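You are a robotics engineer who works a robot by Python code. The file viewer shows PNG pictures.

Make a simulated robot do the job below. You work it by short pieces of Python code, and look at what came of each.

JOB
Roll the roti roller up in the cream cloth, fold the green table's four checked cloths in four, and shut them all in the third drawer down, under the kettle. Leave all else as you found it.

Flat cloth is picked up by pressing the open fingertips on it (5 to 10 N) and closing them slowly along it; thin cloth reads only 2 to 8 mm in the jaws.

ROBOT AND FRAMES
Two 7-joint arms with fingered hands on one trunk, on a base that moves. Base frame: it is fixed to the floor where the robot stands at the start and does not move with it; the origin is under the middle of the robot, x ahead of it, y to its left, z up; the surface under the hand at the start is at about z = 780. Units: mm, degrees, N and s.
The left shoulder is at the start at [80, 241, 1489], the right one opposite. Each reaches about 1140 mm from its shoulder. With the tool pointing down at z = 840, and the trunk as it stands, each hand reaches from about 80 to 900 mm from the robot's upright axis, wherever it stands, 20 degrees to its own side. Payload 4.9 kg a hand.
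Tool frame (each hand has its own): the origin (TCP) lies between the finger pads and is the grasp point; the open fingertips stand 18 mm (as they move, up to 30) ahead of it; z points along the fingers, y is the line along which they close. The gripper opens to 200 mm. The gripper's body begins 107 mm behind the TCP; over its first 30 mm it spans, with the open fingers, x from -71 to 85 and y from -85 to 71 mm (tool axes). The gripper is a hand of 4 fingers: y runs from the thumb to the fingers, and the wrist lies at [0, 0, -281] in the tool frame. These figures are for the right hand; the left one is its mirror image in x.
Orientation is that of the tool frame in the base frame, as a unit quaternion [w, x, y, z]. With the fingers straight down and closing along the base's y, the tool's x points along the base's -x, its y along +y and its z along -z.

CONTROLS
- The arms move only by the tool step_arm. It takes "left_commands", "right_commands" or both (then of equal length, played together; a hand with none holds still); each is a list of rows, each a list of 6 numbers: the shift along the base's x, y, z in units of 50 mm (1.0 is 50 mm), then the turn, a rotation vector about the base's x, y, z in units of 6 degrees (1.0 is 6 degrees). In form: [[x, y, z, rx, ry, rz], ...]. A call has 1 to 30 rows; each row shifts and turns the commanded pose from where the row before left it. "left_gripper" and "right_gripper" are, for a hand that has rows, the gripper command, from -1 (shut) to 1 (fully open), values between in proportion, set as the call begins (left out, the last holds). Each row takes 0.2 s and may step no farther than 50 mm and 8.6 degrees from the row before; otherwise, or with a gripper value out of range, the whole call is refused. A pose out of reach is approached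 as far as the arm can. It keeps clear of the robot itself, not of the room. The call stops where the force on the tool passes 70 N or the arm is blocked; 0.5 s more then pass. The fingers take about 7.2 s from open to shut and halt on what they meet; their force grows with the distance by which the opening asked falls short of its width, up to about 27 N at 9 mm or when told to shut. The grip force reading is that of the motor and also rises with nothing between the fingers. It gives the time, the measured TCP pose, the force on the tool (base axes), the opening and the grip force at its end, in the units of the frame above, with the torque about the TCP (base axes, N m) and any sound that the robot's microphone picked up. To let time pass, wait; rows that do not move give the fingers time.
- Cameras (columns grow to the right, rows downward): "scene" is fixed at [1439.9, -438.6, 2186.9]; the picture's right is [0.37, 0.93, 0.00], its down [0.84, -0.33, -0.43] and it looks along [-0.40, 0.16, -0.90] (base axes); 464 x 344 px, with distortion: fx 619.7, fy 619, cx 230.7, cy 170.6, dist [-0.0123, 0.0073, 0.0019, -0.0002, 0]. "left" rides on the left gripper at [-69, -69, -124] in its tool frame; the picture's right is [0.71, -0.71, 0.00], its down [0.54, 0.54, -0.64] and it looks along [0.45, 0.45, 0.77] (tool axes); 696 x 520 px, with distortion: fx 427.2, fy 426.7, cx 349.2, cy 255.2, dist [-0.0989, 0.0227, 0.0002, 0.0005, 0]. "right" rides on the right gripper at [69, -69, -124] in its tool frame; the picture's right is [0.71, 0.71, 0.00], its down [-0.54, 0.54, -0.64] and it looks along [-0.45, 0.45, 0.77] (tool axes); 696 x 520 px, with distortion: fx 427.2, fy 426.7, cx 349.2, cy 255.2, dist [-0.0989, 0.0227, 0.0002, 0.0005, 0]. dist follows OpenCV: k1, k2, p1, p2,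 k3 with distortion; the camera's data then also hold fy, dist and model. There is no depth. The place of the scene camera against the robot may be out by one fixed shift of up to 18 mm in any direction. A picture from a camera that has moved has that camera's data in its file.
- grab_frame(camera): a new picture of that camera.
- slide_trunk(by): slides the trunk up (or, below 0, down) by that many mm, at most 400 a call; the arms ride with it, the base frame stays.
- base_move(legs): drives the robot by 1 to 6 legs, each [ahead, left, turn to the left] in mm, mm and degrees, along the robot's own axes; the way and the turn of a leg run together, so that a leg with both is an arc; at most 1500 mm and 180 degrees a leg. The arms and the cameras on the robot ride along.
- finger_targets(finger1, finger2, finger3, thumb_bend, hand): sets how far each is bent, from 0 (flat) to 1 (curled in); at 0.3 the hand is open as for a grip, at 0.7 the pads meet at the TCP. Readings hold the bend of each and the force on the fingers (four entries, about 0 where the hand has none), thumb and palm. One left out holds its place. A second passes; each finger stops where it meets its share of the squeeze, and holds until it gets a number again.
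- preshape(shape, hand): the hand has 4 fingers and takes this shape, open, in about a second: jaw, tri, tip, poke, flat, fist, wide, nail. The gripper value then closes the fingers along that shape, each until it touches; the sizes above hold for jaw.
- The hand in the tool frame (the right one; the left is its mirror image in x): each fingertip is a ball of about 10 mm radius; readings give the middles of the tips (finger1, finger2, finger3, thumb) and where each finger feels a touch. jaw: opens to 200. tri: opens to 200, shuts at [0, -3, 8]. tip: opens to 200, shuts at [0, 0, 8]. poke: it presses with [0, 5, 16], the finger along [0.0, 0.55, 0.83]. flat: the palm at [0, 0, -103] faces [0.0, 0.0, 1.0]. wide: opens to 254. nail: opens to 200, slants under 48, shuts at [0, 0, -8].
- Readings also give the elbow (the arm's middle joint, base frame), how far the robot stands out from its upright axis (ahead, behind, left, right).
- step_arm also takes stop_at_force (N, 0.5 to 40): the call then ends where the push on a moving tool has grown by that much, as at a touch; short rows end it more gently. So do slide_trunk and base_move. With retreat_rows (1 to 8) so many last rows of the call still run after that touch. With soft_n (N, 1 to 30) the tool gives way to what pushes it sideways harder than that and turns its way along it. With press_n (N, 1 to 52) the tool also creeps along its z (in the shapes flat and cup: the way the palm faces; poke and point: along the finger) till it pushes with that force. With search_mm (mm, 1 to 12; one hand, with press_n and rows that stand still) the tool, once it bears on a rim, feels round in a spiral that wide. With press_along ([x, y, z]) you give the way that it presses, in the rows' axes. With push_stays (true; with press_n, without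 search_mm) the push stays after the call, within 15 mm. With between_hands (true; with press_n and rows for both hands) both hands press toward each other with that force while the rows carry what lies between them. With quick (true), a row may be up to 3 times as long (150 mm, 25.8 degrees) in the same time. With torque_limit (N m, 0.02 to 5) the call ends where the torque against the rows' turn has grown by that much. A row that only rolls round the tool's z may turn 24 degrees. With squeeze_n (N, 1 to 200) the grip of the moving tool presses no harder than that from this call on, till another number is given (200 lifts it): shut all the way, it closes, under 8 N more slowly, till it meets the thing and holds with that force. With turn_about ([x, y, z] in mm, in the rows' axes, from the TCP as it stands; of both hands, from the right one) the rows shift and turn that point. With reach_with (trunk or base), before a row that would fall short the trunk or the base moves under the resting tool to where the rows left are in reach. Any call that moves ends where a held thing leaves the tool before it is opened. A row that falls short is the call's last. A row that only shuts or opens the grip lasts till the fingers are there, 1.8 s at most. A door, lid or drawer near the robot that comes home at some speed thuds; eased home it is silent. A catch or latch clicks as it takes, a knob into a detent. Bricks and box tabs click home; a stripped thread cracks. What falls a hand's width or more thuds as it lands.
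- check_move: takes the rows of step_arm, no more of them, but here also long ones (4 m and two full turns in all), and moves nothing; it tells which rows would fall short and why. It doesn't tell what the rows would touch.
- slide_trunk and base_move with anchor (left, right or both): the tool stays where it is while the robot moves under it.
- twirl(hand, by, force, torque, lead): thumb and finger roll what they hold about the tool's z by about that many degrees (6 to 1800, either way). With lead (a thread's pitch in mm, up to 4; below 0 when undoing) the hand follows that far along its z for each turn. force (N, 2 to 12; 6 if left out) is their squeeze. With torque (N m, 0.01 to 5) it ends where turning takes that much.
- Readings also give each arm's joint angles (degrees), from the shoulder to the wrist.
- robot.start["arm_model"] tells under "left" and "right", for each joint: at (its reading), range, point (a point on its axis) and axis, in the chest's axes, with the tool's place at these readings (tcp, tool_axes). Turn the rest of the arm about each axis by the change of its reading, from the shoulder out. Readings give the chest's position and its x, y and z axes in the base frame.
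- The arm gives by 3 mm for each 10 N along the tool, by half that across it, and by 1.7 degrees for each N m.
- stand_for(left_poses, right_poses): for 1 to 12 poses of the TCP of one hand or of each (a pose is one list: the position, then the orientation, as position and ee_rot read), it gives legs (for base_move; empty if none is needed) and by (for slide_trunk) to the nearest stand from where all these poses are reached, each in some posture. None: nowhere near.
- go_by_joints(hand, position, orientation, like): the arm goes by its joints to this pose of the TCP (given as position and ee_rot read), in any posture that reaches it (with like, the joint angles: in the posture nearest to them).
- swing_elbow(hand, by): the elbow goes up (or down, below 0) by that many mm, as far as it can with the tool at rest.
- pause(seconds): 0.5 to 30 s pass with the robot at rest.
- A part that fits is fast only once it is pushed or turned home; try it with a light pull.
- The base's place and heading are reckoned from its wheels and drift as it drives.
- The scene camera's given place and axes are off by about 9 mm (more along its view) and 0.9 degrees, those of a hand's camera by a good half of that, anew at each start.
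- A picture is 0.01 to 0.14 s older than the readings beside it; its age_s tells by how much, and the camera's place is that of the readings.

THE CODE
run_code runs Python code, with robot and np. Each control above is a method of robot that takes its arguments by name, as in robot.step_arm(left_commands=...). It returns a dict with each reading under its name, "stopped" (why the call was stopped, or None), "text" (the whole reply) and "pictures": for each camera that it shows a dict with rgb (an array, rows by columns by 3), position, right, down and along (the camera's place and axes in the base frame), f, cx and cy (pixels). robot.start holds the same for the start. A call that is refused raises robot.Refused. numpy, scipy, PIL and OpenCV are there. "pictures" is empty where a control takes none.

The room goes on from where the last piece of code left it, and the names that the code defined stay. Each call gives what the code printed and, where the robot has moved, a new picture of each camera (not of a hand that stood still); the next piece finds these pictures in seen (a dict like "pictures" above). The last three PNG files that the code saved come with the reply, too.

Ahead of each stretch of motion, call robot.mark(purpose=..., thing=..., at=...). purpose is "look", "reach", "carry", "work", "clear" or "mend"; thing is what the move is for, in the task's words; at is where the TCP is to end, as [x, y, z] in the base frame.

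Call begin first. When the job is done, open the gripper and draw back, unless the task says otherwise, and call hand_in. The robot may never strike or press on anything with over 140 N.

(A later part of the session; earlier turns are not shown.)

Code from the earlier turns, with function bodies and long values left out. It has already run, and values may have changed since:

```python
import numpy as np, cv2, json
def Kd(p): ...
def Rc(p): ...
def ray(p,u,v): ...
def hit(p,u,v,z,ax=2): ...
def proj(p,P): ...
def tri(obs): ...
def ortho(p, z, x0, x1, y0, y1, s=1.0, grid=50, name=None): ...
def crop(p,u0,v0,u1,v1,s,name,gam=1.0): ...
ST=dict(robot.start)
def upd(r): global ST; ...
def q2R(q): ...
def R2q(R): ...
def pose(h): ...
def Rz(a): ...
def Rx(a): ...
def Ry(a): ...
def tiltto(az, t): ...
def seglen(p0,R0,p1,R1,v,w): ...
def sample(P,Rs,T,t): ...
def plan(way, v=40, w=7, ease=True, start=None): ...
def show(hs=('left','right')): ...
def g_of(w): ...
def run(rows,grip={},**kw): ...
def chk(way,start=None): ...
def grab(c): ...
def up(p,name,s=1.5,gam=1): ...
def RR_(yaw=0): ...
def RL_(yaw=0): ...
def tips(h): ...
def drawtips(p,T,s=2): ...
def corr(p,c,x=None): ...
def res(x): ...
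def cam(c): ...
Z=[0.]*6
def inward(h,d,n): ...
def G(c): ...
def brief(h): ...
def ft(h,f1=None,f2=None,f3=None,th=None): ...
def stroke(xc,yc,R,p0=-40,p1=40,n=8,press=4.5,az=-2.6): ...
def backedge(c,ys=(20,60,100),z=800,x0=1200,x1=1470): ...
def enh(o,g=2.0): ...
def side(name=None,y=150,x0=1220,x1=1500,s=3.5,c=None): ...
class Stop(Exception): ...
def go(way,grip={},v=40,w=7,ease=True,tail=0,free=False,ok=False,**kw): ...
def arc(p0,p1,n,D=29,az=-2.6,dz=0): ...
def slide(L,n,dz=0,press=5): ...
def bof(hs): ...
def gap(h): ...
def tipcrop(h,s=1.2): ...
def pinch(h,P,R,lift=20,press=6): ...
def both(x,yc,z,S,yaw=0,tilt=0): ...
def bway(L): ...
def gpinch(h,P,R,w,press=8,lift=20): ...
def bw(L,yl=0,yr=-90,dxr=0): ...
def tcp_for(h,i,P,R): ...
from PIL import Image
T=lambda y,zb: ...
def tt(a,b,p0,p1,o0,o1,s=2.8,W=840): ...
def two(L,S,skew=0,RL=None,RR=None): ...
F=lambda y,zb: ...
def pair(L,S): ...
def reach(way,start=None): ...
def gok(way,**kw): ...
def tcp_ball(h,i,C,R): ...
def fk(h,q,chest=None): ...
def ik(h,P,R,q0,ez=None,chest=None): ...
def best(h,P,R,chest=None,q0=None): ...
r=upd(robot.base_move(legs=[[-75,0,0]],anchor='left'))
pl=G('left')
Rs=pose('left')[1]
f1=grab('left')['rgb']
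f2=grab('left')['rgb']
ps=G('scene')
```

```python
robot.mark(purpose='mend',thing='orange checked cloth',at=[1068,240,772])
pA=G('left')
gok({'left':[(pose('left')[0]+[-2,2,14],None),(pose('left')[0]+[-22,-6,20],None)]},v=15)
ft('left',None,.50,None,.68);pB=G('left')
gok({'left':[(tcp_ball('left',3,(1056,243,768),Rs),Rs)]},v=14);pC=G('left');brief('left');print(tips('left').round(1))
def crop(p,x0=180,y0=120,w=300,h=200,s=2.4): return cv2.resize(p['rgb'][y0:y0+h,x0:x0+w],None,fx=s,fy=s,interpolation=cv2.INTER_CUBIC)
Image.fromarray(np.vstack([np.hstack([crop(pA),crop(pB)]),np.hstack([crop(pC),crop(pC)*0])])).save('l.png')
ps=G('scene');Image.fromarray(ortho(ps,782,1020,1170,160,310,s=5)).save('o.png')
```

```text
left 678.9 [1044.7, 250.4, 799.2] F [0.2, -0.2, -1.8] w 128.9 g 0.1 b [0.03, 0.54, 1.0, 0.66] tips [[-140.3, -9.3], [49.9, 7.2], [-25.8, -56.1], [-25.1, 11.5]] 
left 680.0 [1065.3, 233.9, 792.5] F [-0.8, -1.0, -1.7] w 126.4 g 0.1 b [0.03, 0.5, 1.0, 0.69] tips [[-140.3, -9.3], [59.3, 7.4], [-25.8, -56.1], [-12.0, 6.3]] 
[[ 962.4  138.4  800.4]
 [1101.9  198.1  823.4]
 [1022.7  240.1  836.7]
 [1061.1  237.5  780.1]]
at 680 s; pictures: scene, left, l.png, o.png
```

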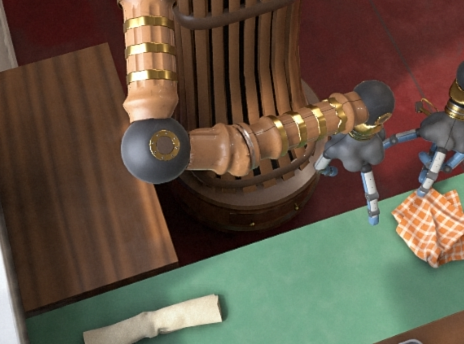

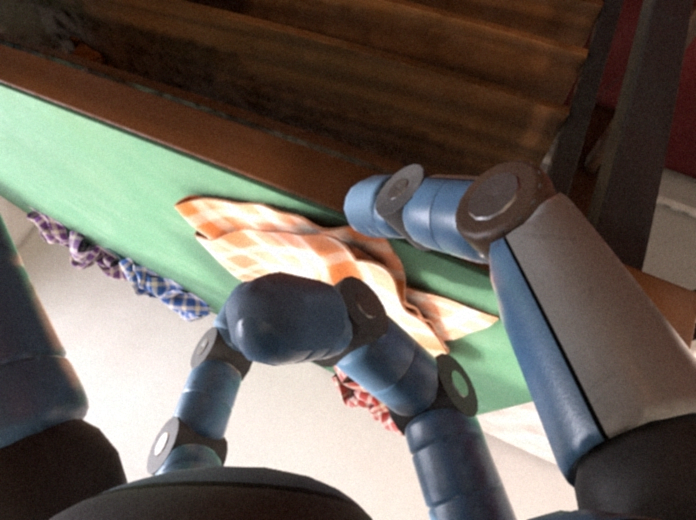

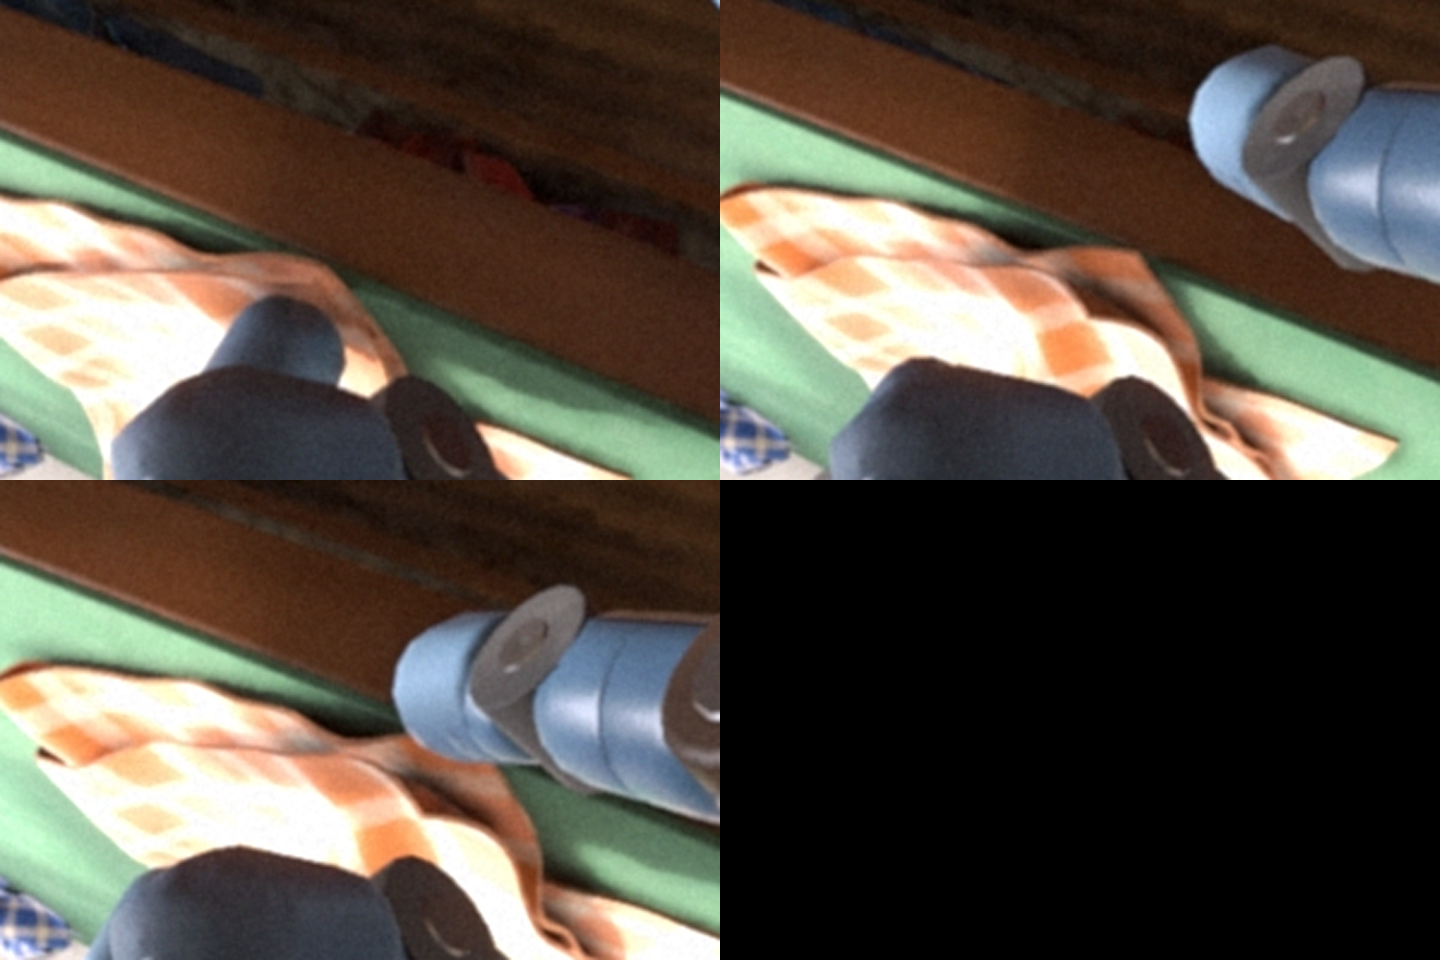

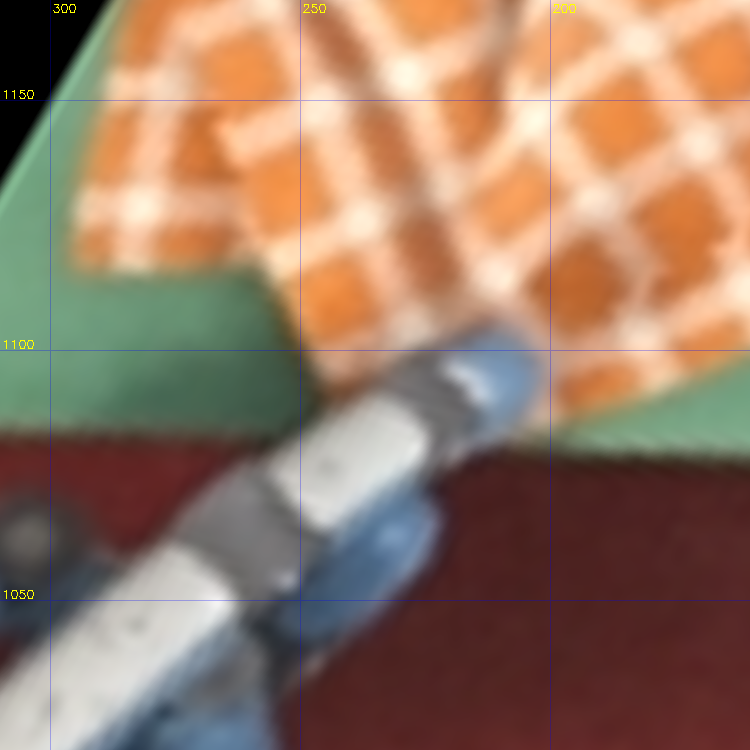

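```python
def uc(u,v,x0=180,y0=120,s=2.4): return (x0+(u+.5)/s-.5,y0+(v+.5)/s-.5)
print(tri([(pA,*uc(324,262)),(pB,*uc(420,252))]))
for z in (784,782,780): print(z,hit(pB,*uc(420,252),z).round(1),hit(pB,*uc(420,256),z).round(1))
print('C',hit(pB,*uc(678,440),782.5).round(1))
print('thumb px',proj(pC,tips('left')[3]),[(a-b)*2.4 for a,b in zip(proj(pC,tips('left')[3])[0],(180,120))])
```

```text
(array([1073.2,  240.1,  780.1]), array([0.3, 0.3]))
784 [1065.1  242.8  784. ] [1066.8  242.7  784. ]
782 [1069.6  241.4  782. ] [1071.3  241.2  782. ]
780 [1074.1  240.   780. ] [1075.9  239.8  780. ]
C [1110.7  296.6  782.5]
thumb px [[372.6 209.8]] [np.float64(462.2226608265023), np.float64(215.58010227104083)]
at 680 s; pictures: none, as the robot has not moved
```

```python
def bgo(h,i,L,R=None,**kw):
    R=R or pose(h)[1]
    return gok({h:[(tcp_ball(h,i,c,R),R) for c in L]},**kw)
bgo('left',3,[(1058,238,771),(1062,237.5,767.5),(1069,237,768)],Rs,v=7);brief('left');print(tips('left')[3].round(1),ST['left_finger forces'])
pC=G('left');Image.fromarray(crop(pC,220,110,s=3.5)).save('l.png')
```

```text
left 681.3 [1073.1, 234.0, 780.1] F [-1.0, -0.3, -0.2] w 126.4 g 0.1 b [0.03, 0.5, 1.0, 0.69] tips [[-140.3, -9.3], [59.3, 7.4], [-25.8, -56.1], [-12.0, 6.3]] 
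[1068.9  237.7  767.7] [0.1, 0.0, 0.0, 0.1, 0.0, 0.0]
at 681 s; pictures: scene, left, l.png
```

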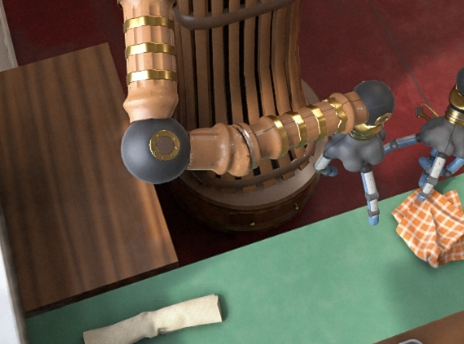

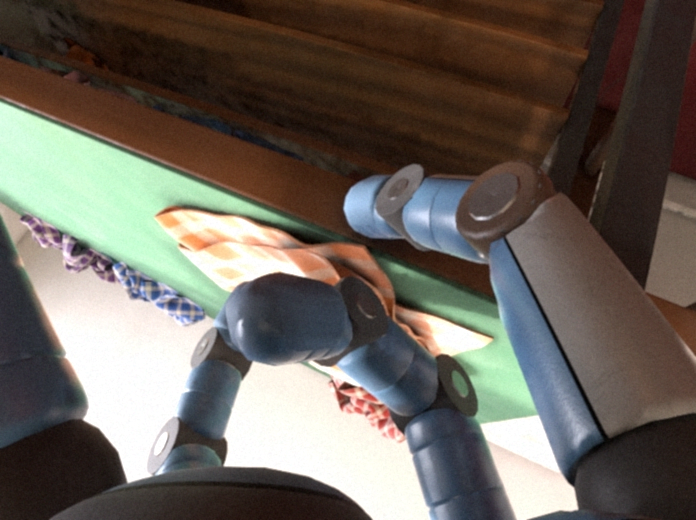

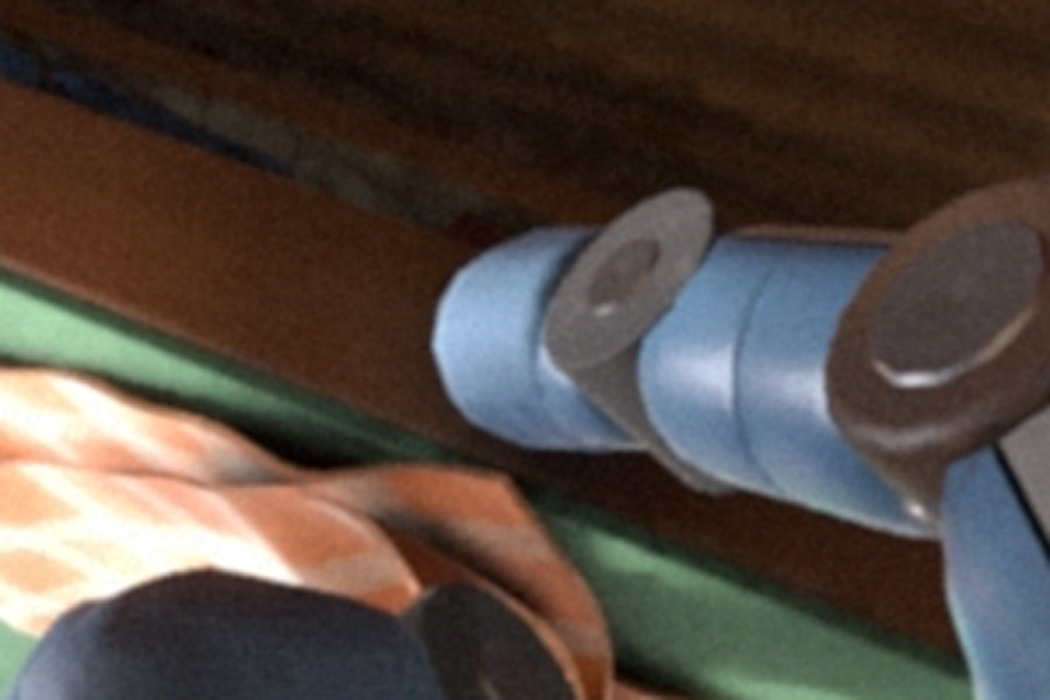

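```python
fr=[]
bgo('left',3,[(1070,237,775),(1070,237,781),(1071.3,237,786.3)],Rs,v=5);brief('left');print(tips('left')[3].round(1),ST['left_finger forces']);fr.append(crop(G('left'),220,110))
bgo('left',3,[(1075,236,790.3),(1080,234.5,792.3),(1086,232.5,795)],Rs,v=5);brief('left');print(tips('left')[3].round(1),ST['left_finger forces']);fr.append(crop(G('left'),220,110))
Image.fromarray(np.hstack(fr)).save('l.png')
ps=G('scene');Image.fromarray(ortho(ps,790,1020,1170,160,310,s=5)).save('o.png')
```

```text
left 682.7 [1075.7, 233.1, 799.0] F [-0.4, -0.3, -1.8] w 125.3 g 0.2 b [0.03, 0.5, 1.0, 0.82] tips [[-140.3, -9.3], [59.3, 7.4], [-25.8, -56.1], [-5.5, 0.7]] 
[1073.1  236.   795. ] [0.0, 0.0, 0.1, 0.0, 0.0, 0.1]
left 684.4 [1088.7, 228.6, 800.3] F [1.6, -2.0, 2.8] w 126.0 g 1.9 b [0.03, 0.5, 1.0, 0.68] tips [[-140.3, -9.3], [59.3, 7.4], [-25.8, -56.1], [-12.4, 5.1]] 
[1084.2  233.3  788.6] [0.0, 0.1, 0.1, 0.0, 4.2, 0.0]
at 684 s; pictures: scene, left, l.png, o.png
```

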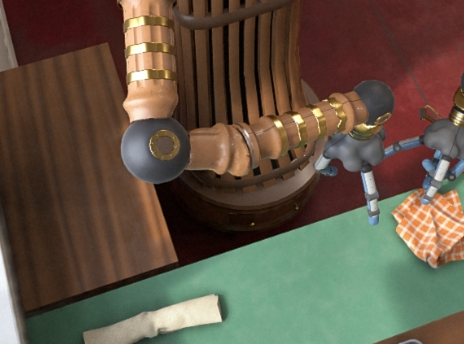

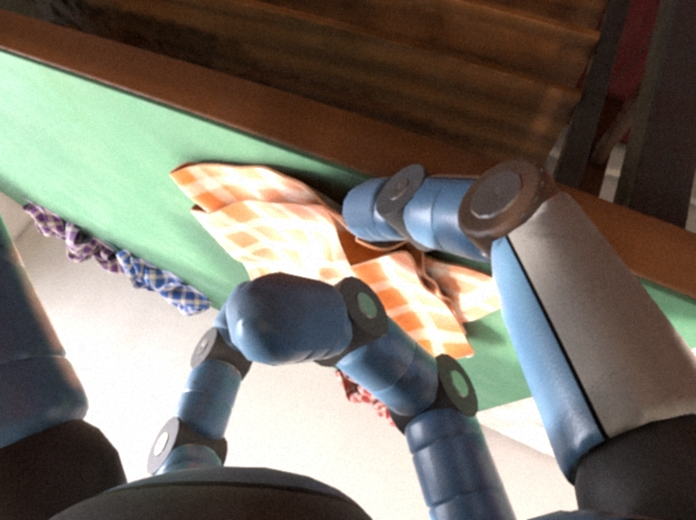

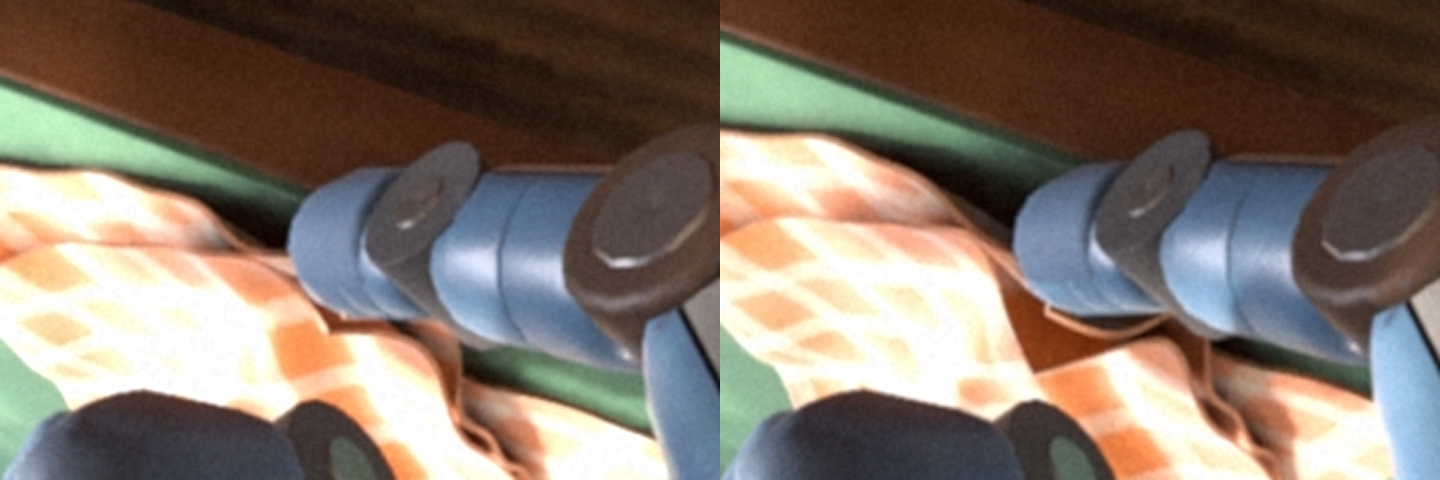

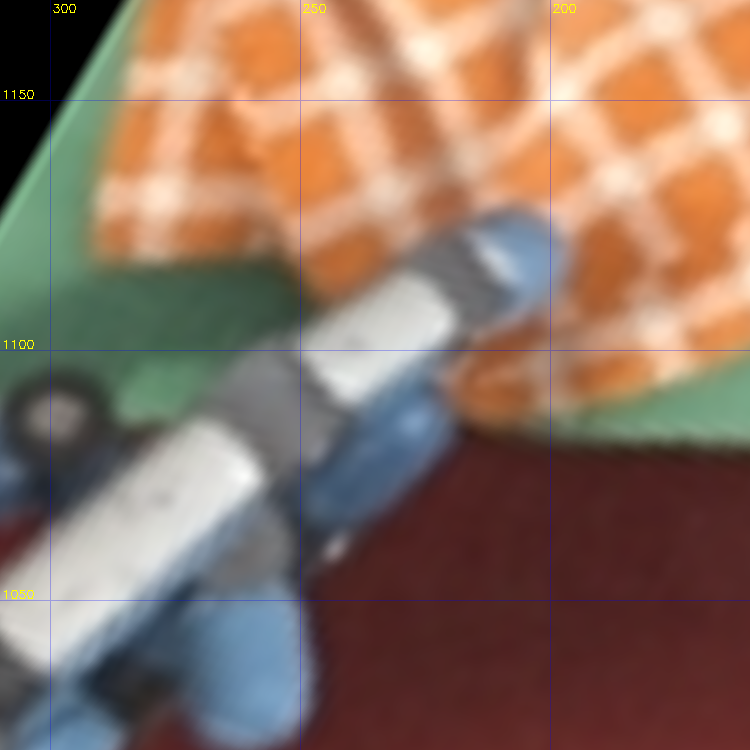

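```python
p=pose('left')[0];fr=[]
gok({'left':[(p+[1,-1,4.5],None),(p+[8,-4,7],None)]},v=5);brief('left');fr.append(crop(G('left'),220,110))
ft('left',None,.68,None,.68);fr.append(crop(G('left'),220,110))
ft('left',None,.77,None,.77);fr.append(crop(G('left'),220,110));print(gap('left'),ST['left_finger forces'])
Image.fromarray(np.vstack([np.hstack(fr[:2]),np.hstack([fr[2],fr[2]*0])])).save('l.png')
```

```text
left 685.6 [1096.5, 225.7, 806.1] F [0.0, -0.3, -2.0] w 126.4 g 0.1 b [0.03, 0.5, 1.0, 0.69] tips [[-140.3, -9.3], [59.3, 7.4], [-25.8, -56.1], [-12.3, 6.4]] 
left 686.8 [1096.3, 225.6, 806.1] F [-0.2, -0.2, -1.9] w 126.4 g 0.0 b [0.03, 0.56, 1.0, 0.69] tips [[-140.3, -9.3], [41.4, 13.5], [-25.8, -56.1], [-12.3, 6.4]] 
left 688.1 [1096.3, 225.6, 806.0] F [-0.2, -0.2, -2.0] w 125.3 g 0.1 b [0.03, 0.67, 1.0, 0.76] tips [[-140.3, -9.3], [17.9, 8.1], [-25.8, -56.1], [2.4, -0.5]] 
17.74880277652552 [0.1, 0.0, 0.0, 0.1, 0.1, 0.0]
at 688 s; pictures: scene, left, l.png
```

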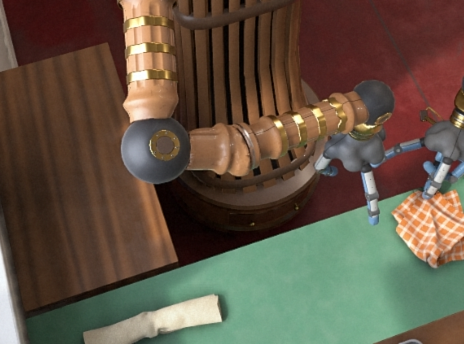

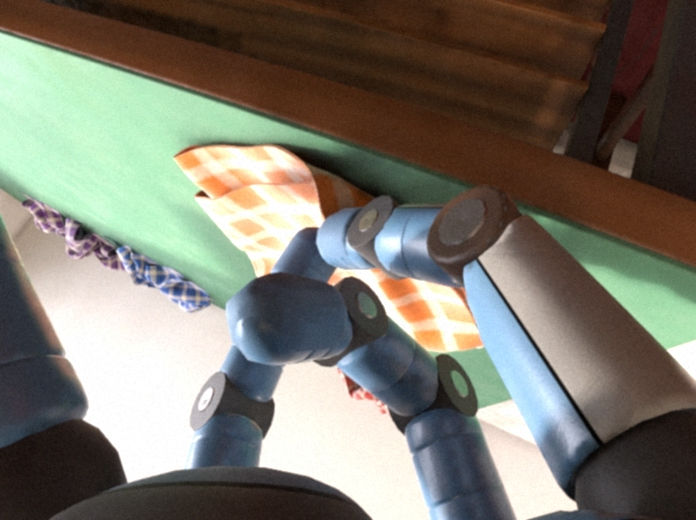

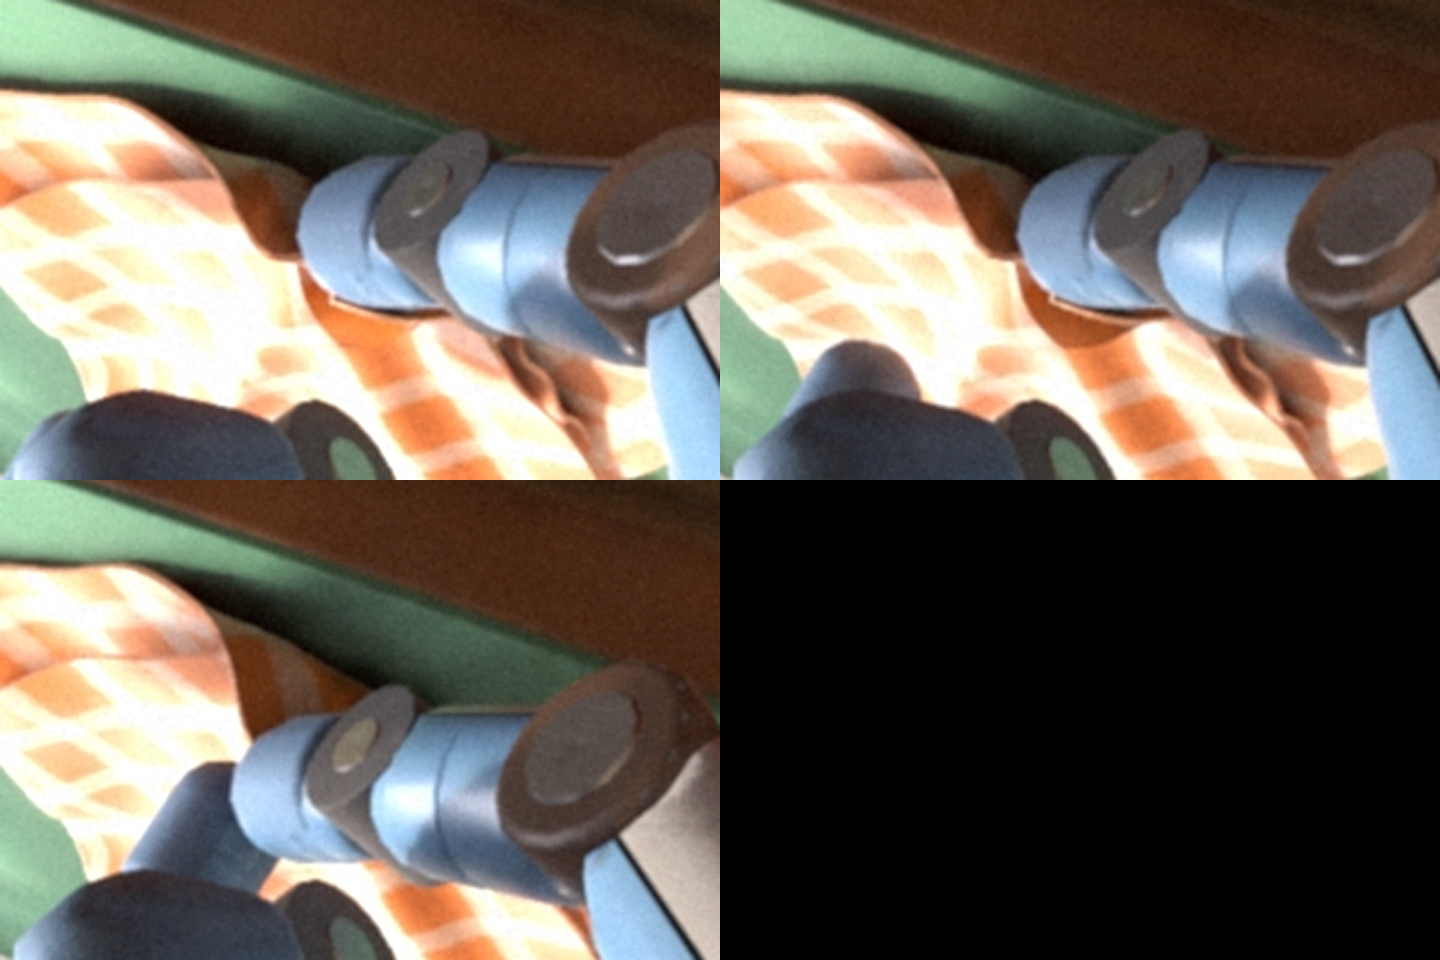

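```python
p=pose('left')[0]
gok({'left':[(p+[2,-8,25],None)]},v=10);brief('left');print(gap('left'),ST['left_finger forces'])
ps=G('scene');Image.fromarray(ortho(ps,790,1020,1320,60,360,s=2.6)).save('o.png')
Image.fromarray(G('right')['rgb']).save('r.png')
```

```text
left 689.1 [1098.4, 217.3, 830.4] F [-0.8, 0.0, -1.7] w 125.3 g 0.0 b [0.03, 0.67, 1.0, 0.75] tips [[-140.3, -9.3], [17.6, 8.1], [-25.8, -56.1], [1.4, 0.8]] 
17.768792868397114 [0.0, 0.0, 0.0, 0.1, 0.0, 0.0]
at 689 s; pictures: scene, left, o.png, r.png
```

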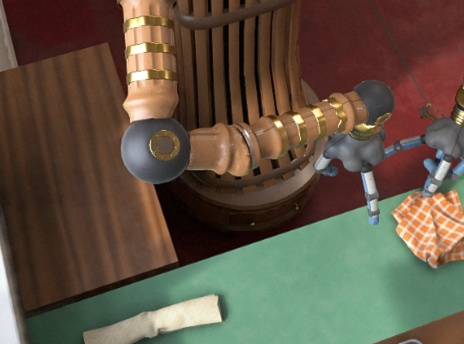

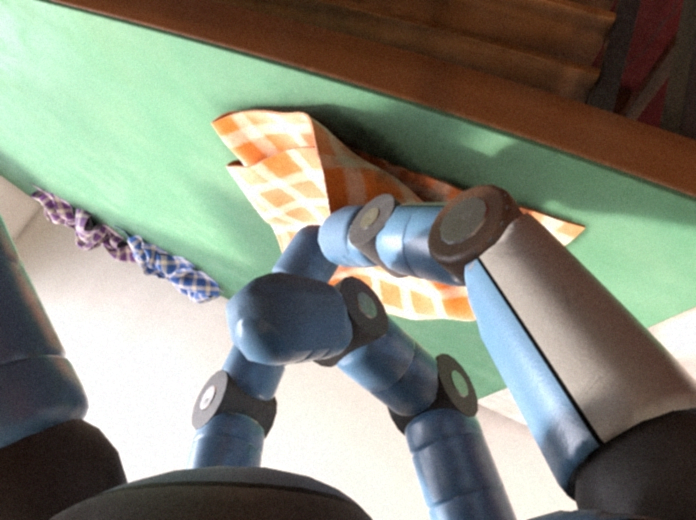

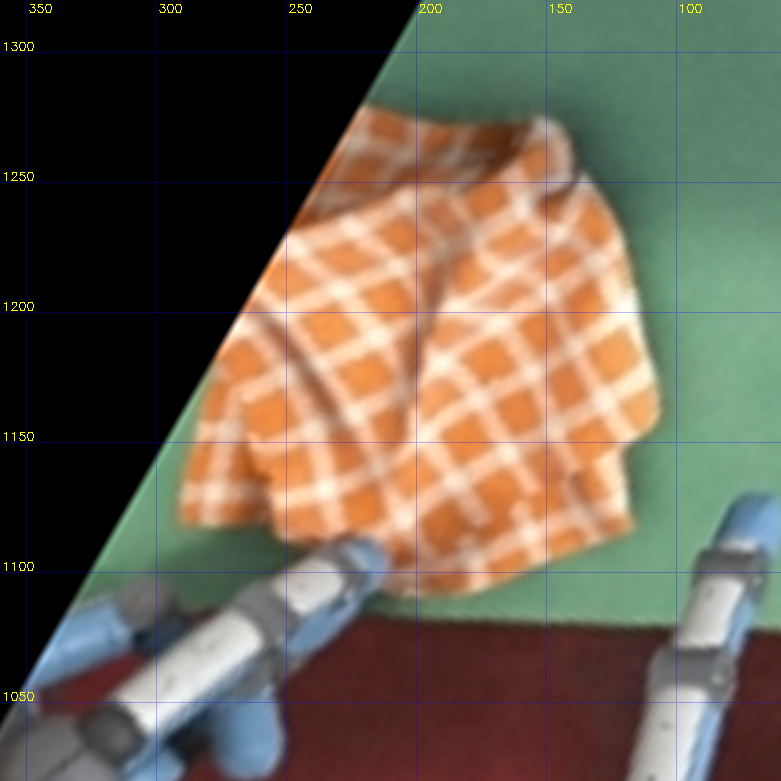

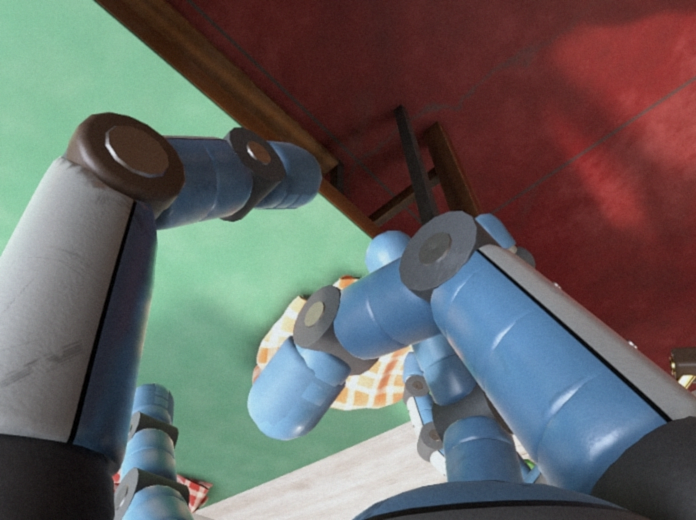

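```python
robot.mark(purpose='mend',thing='orange checked cloth',at=[1108,-8,812])
O=np.array([0,9,4.5])
def ctr(L): return [(np.array(c,float)-R.apply(O),R) for c,R in L]
WL=ctr([((1108,185,865),tiltto(-40,30)*RL_(-35)),((1110,135,888),tiltto(-30,20)*RL_(-15)),((1111,80,882),tiltto(0,12)*RL_(5)),((1111,28,848),tiltto(40,12)*RL_(22)),((1110,-10,808),tiltto(55,14)*RL_(32))])
WR=[((1025,-50,925),RR_(0)),((1045,-120,925),None),((1065,-190,920),None),((1085,-250,915),None),((1100,-290,910),None)]
gok({'left':WL,'right':WR},v=22,w=6);brief('left');print(gap('left'),tips('left').round())
ps=G('scene');pr=G('right');Image.fromarray(np.hstack([ortho(ps,784,1020,1350,-100,360,s=1.7),ortho(pr,784,1020,1350,-100,360,s=1.7)])).save('o.png')
```

```text
left 694.6 [1114.5, -3.2, 814.8] F [0.3, -0.1, -0.1] w 125.3 g 0.1 b [0.03, 0.69, 1.0, 0.75] tips [[-140.3, -9.3], [14.1, 7.6], [-25.8, -56.1], [1.4, 0.8]] 
14.46443915262531 [[ 994.   70.  822.]
 [1107.  -13.  804.]
 [1085.   -1.  869.]
 [1114.   -4.  814.]]
at 695 s; pictures: scene, right, left, o.png
```

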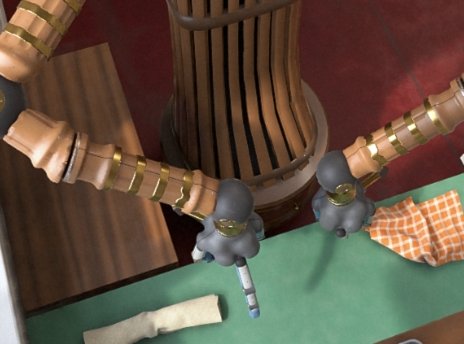

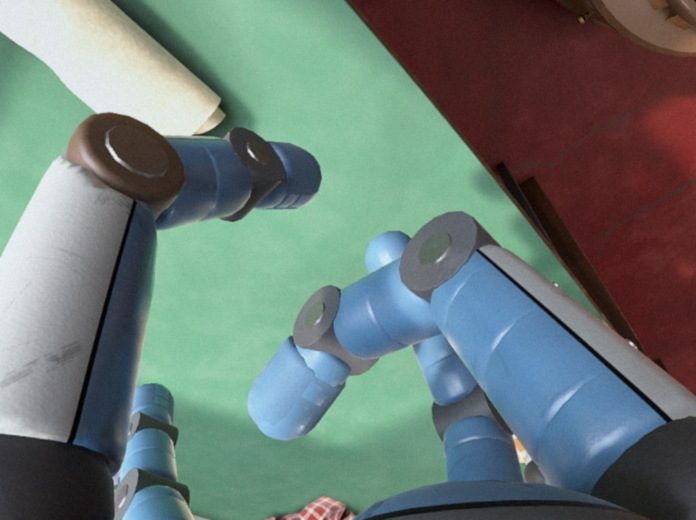

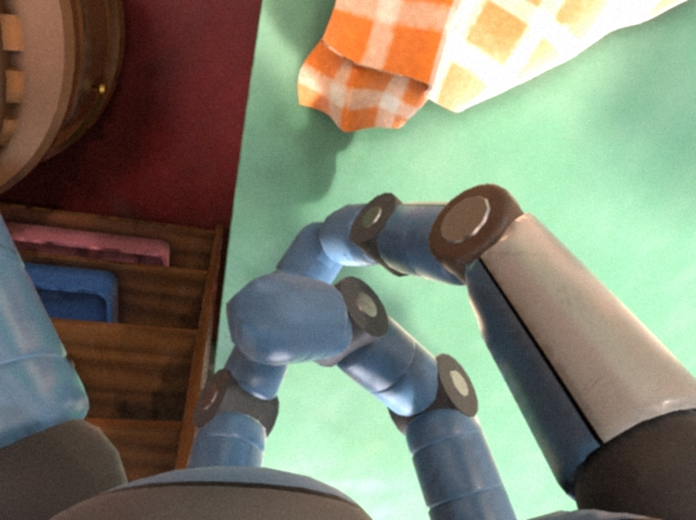

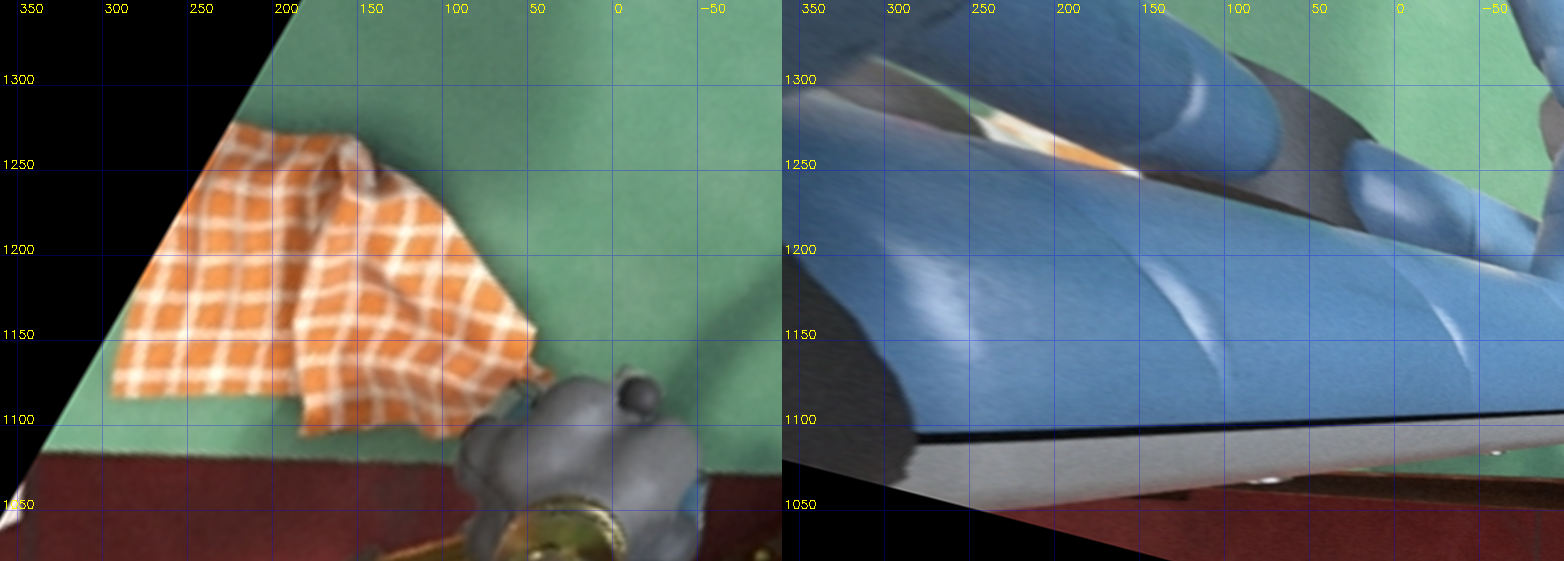

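```python
pl=G('left');Image.fromarray(ortho(pl,784,1050,1300,-30,220,s=4)).save('o.png')
Image.fromarray(cv2.resize(pl['rgb'][0:200,250:696],None,fx=3,fy=3,interpolation=cv2.INTER_CUBIC)).save('l.png')
print(ST['text'][:900])
```

```text
clock: 694.6
left_position: [1114.5, -3.2, 814.8]
left_ee_rot: [-0.117, 0.954, -0.274, 0.039]
left_wrist_force: [0.3, -0.1, -0.1]
left_ft_torque: [0.12, 0.21, 0.06]
left_width: 125.3
left_grasp_force: 0.1
left_shape: fingers
left_bend: [0.03, 0.69, 1.0, 0.75]
left_finger forces: [0.1, 0.0, 0.0, 0.0, 0.1, 0.1]
left_fingertips: [[-140.3, -0.1, -9.3], [-1.1, 14.1, 7.6], [-25.8, 0.1, -56.1], [0.2, 1.4, 0.8]]
left_joint angles: [8.6, 79.6, -128.7, 92.3, 66.5, -64.8, -25.1]
left_elbow: [1044.0, 265.0, 1349.0]
right_position: [1100.6, -290.0, 909.6]
right_ee_rot: [0.002, 0.001, 1.0, 0.001]
right_wrist_force: [1.1, 1.8, 0.1]
right_ft_torque: [-0.44, 0.25, -0.06]
right_width: 58.3
right_grasp_force: 0.0
right_shape: fingers
right_bend: [1.0, 0.64, 0.01, 0.62]
right_finger forces: [0.0, 0.1, 0.1, 0.0, 0.0, 0.0]
right_fingertips: [[-26.4, 0.2, -56.9], [-0.3, 24.1, 7.9], [-140.5, 0.6, -9.8], [-0.2,
at 695 s; pictures: o.png, l.png
```

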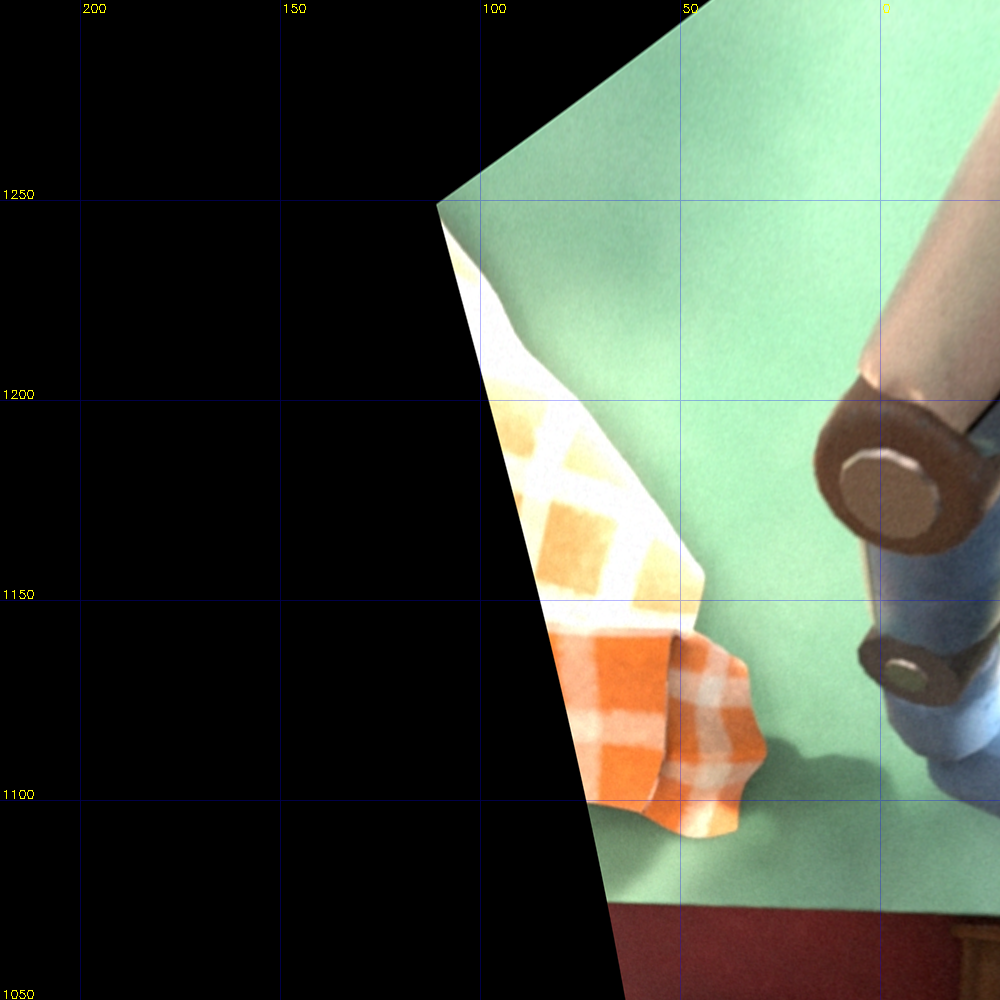

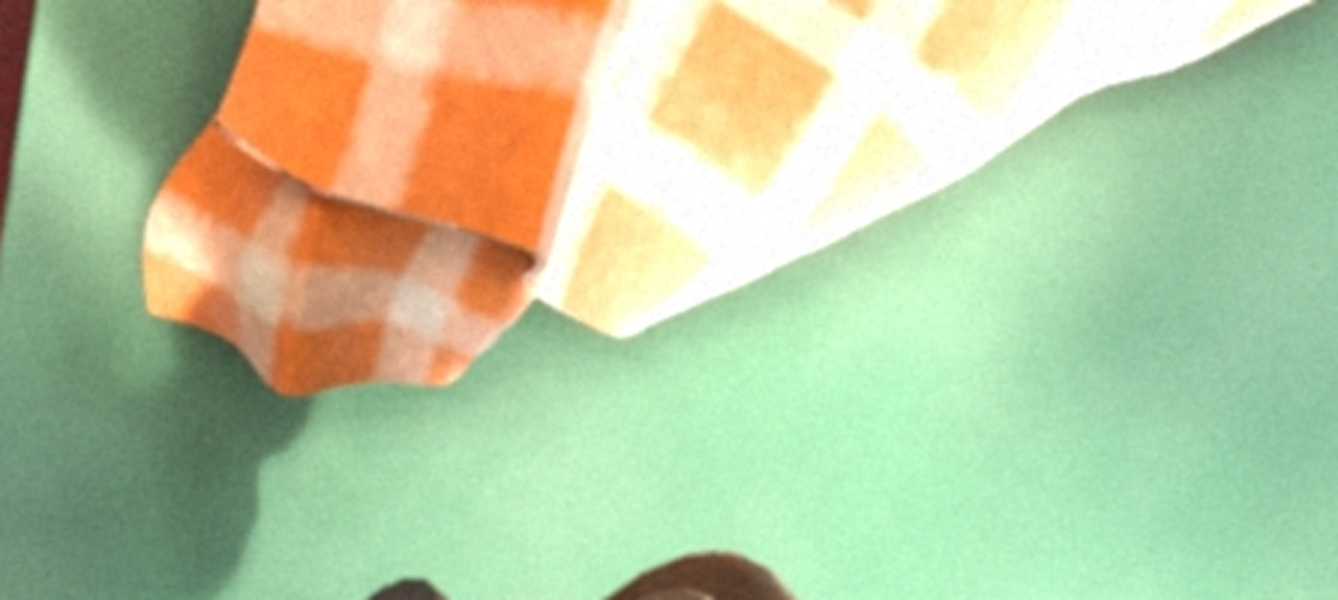

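```python
robot.mark(purpose='reach',thing='orange checked cloth',at=[1128,275,850])
gok({'left':[((1114,10,870),tiltto(55,8)*RL_(22)),((1118,140,900),RL_(0))],'right':[((1103,-270,910),None),((1115,-150,905),None)]},v=35,w=7)
pl1=G('left')
ft('left',None,.68,None,.585)
gok({'left':[((1124,220,885),None),((1128,272,850),None)],'right':[((1120,-70,895),None),((1125,-10,880),None)]},v=35,w=7)
brief('left');brief('right')
ps=G('scene');pr=G('right');pl=G('left')
Image.fromarray(np.hstack([ortho(pl1,786,1050,1300,0,250,s=3.2),ortho(pr,786,1050,1300,0,250,s=3.2)])).save('o.png')
Image.fromarray(pl1['rgb']).save('l.png')
```

```text
left 697.7 [1118.3, 140.8, 900.4] F [-0.9, -1.4, -0.3] w 130.3 g 0.1 b [0.03, 0.68, 1.0, 0.59] tips [[-140.3, -9.3], [14.5, 9.2], [-25.8, -56.1], [-36.4, 7.1]] 
left 700.0 [1127.2, 272.2, 849.6] F [0.6, -1.5, 0.2] w 131.8 g 0.2 b [0.03, 0.68, 1.0, 0.58] tips [[-140.3, -9.3], [14.5, 9.2], [-25.8, -56.1], [-39.3, 8.5]] 
right 700.0 [1125.5, -9.5, 880.1] F [0.1, -1.5, -1.4] w 58.3 g 0.0 b [1.0, 0.64, 0.01, 0.62] tips [[-26.4, -56.9], [24.1, 7.9], [-140.5, -9.8], [-26.1, 6.0]]
at 700 s; pictures: scene, right, left, o.png, l.png
```

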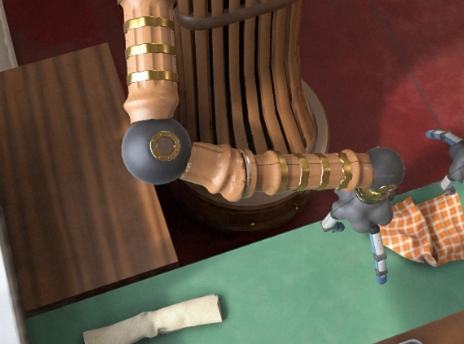

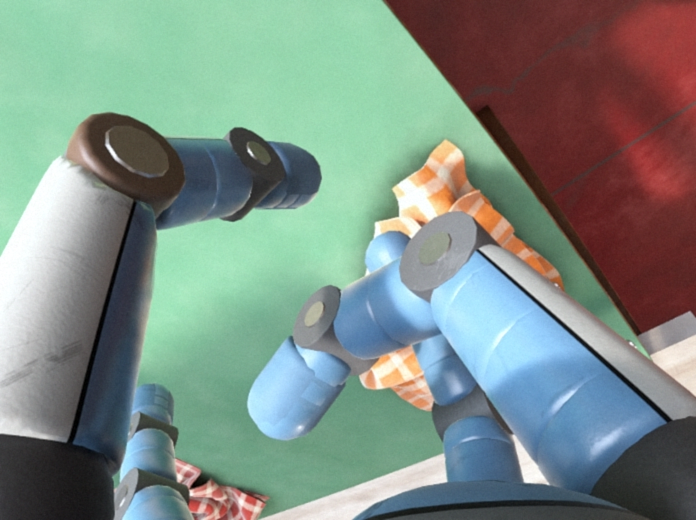

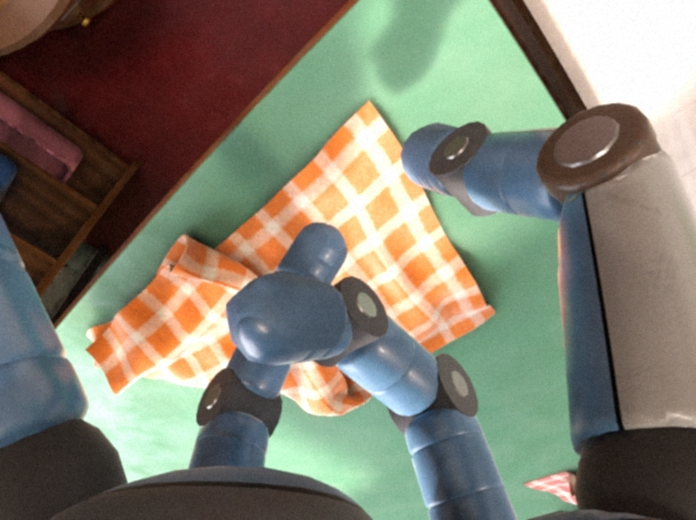

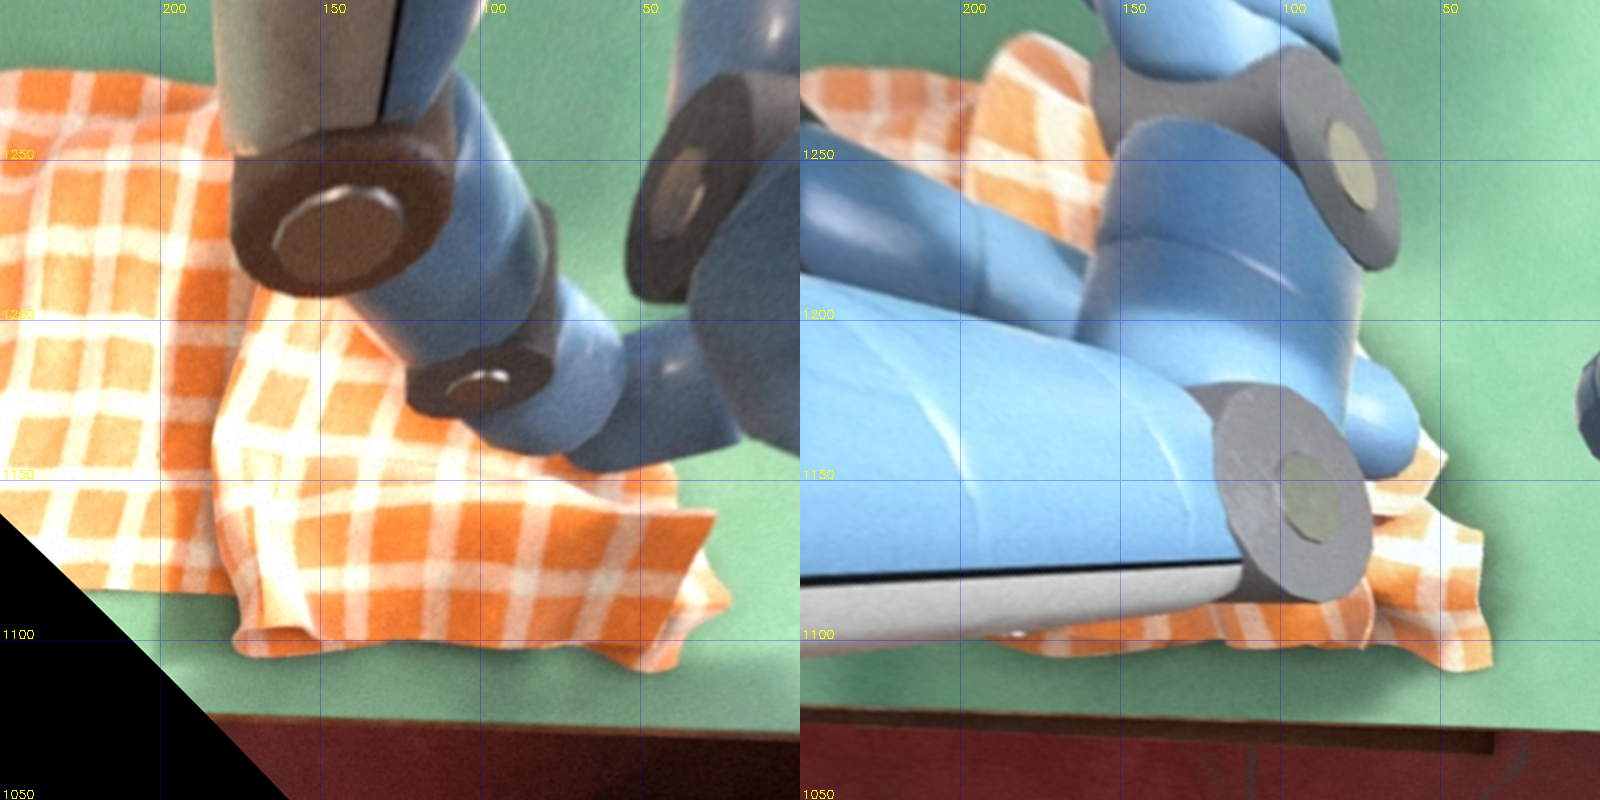

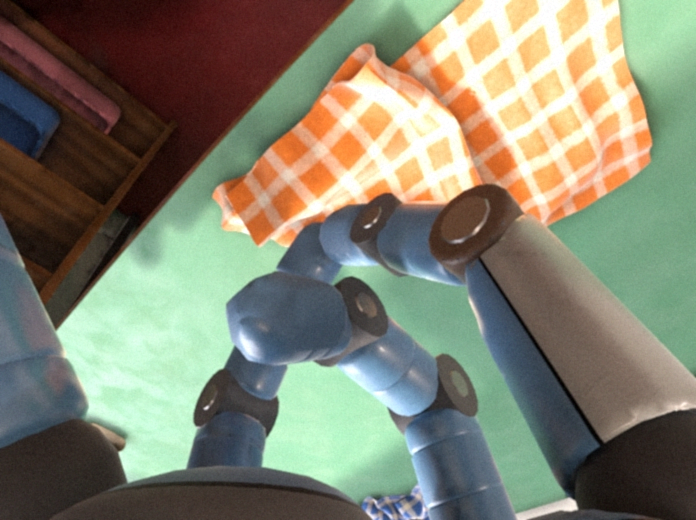

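```python
a=cv2.resize(pl1['rgb'][110:270,190:350],None,fx=5,fy=5,interpolation=cv2.INTER_CUBIC)
b=cv2.resize(pr['rgb'][120:280,370:530],None,fx=5,fy=5,interpolation=cv2.INTER_CUBIC)
c=cv2.resize(pl['rgb'][260:420,70:230],None,fx=5,fy=5,interpolation=cv2.INTER_CUBIC)
Image.fromarray(np.hstack([a,b])).save('o.png');Image.fromarray(c).save('l.png')
def o2p(p,u,v,z,x1,y1,s): return proj(p,[x1-v/s,y1-u/s,z])[0]
def otri(p,a,q,b,z=786,x1=1300,y1=250,s=3.2): return tri([(p,*o2p(p,*a,z,x1,y1,s)),(q,*o2p(q,*b,z,x1,y1,s))])
print('D',otri(pl1,(672,645),pr,(565,648)));print('A',otri(pl1,(678,665),pr,(693,664)));print('ridge',otri(pl1,(714,512),pr,(560,515)))
```

```text
D (array([1093.4,   57.1,  810.1]), array([0.2, 0.2]))
A (array([1093. ,   35.3,  782.1]), array([0.1, 0.1]))
ridge (array([1127.2,   52.2,  819.1]), array([0.3, 0.3]))
at 700 s; pictures: o.png, l.png
```

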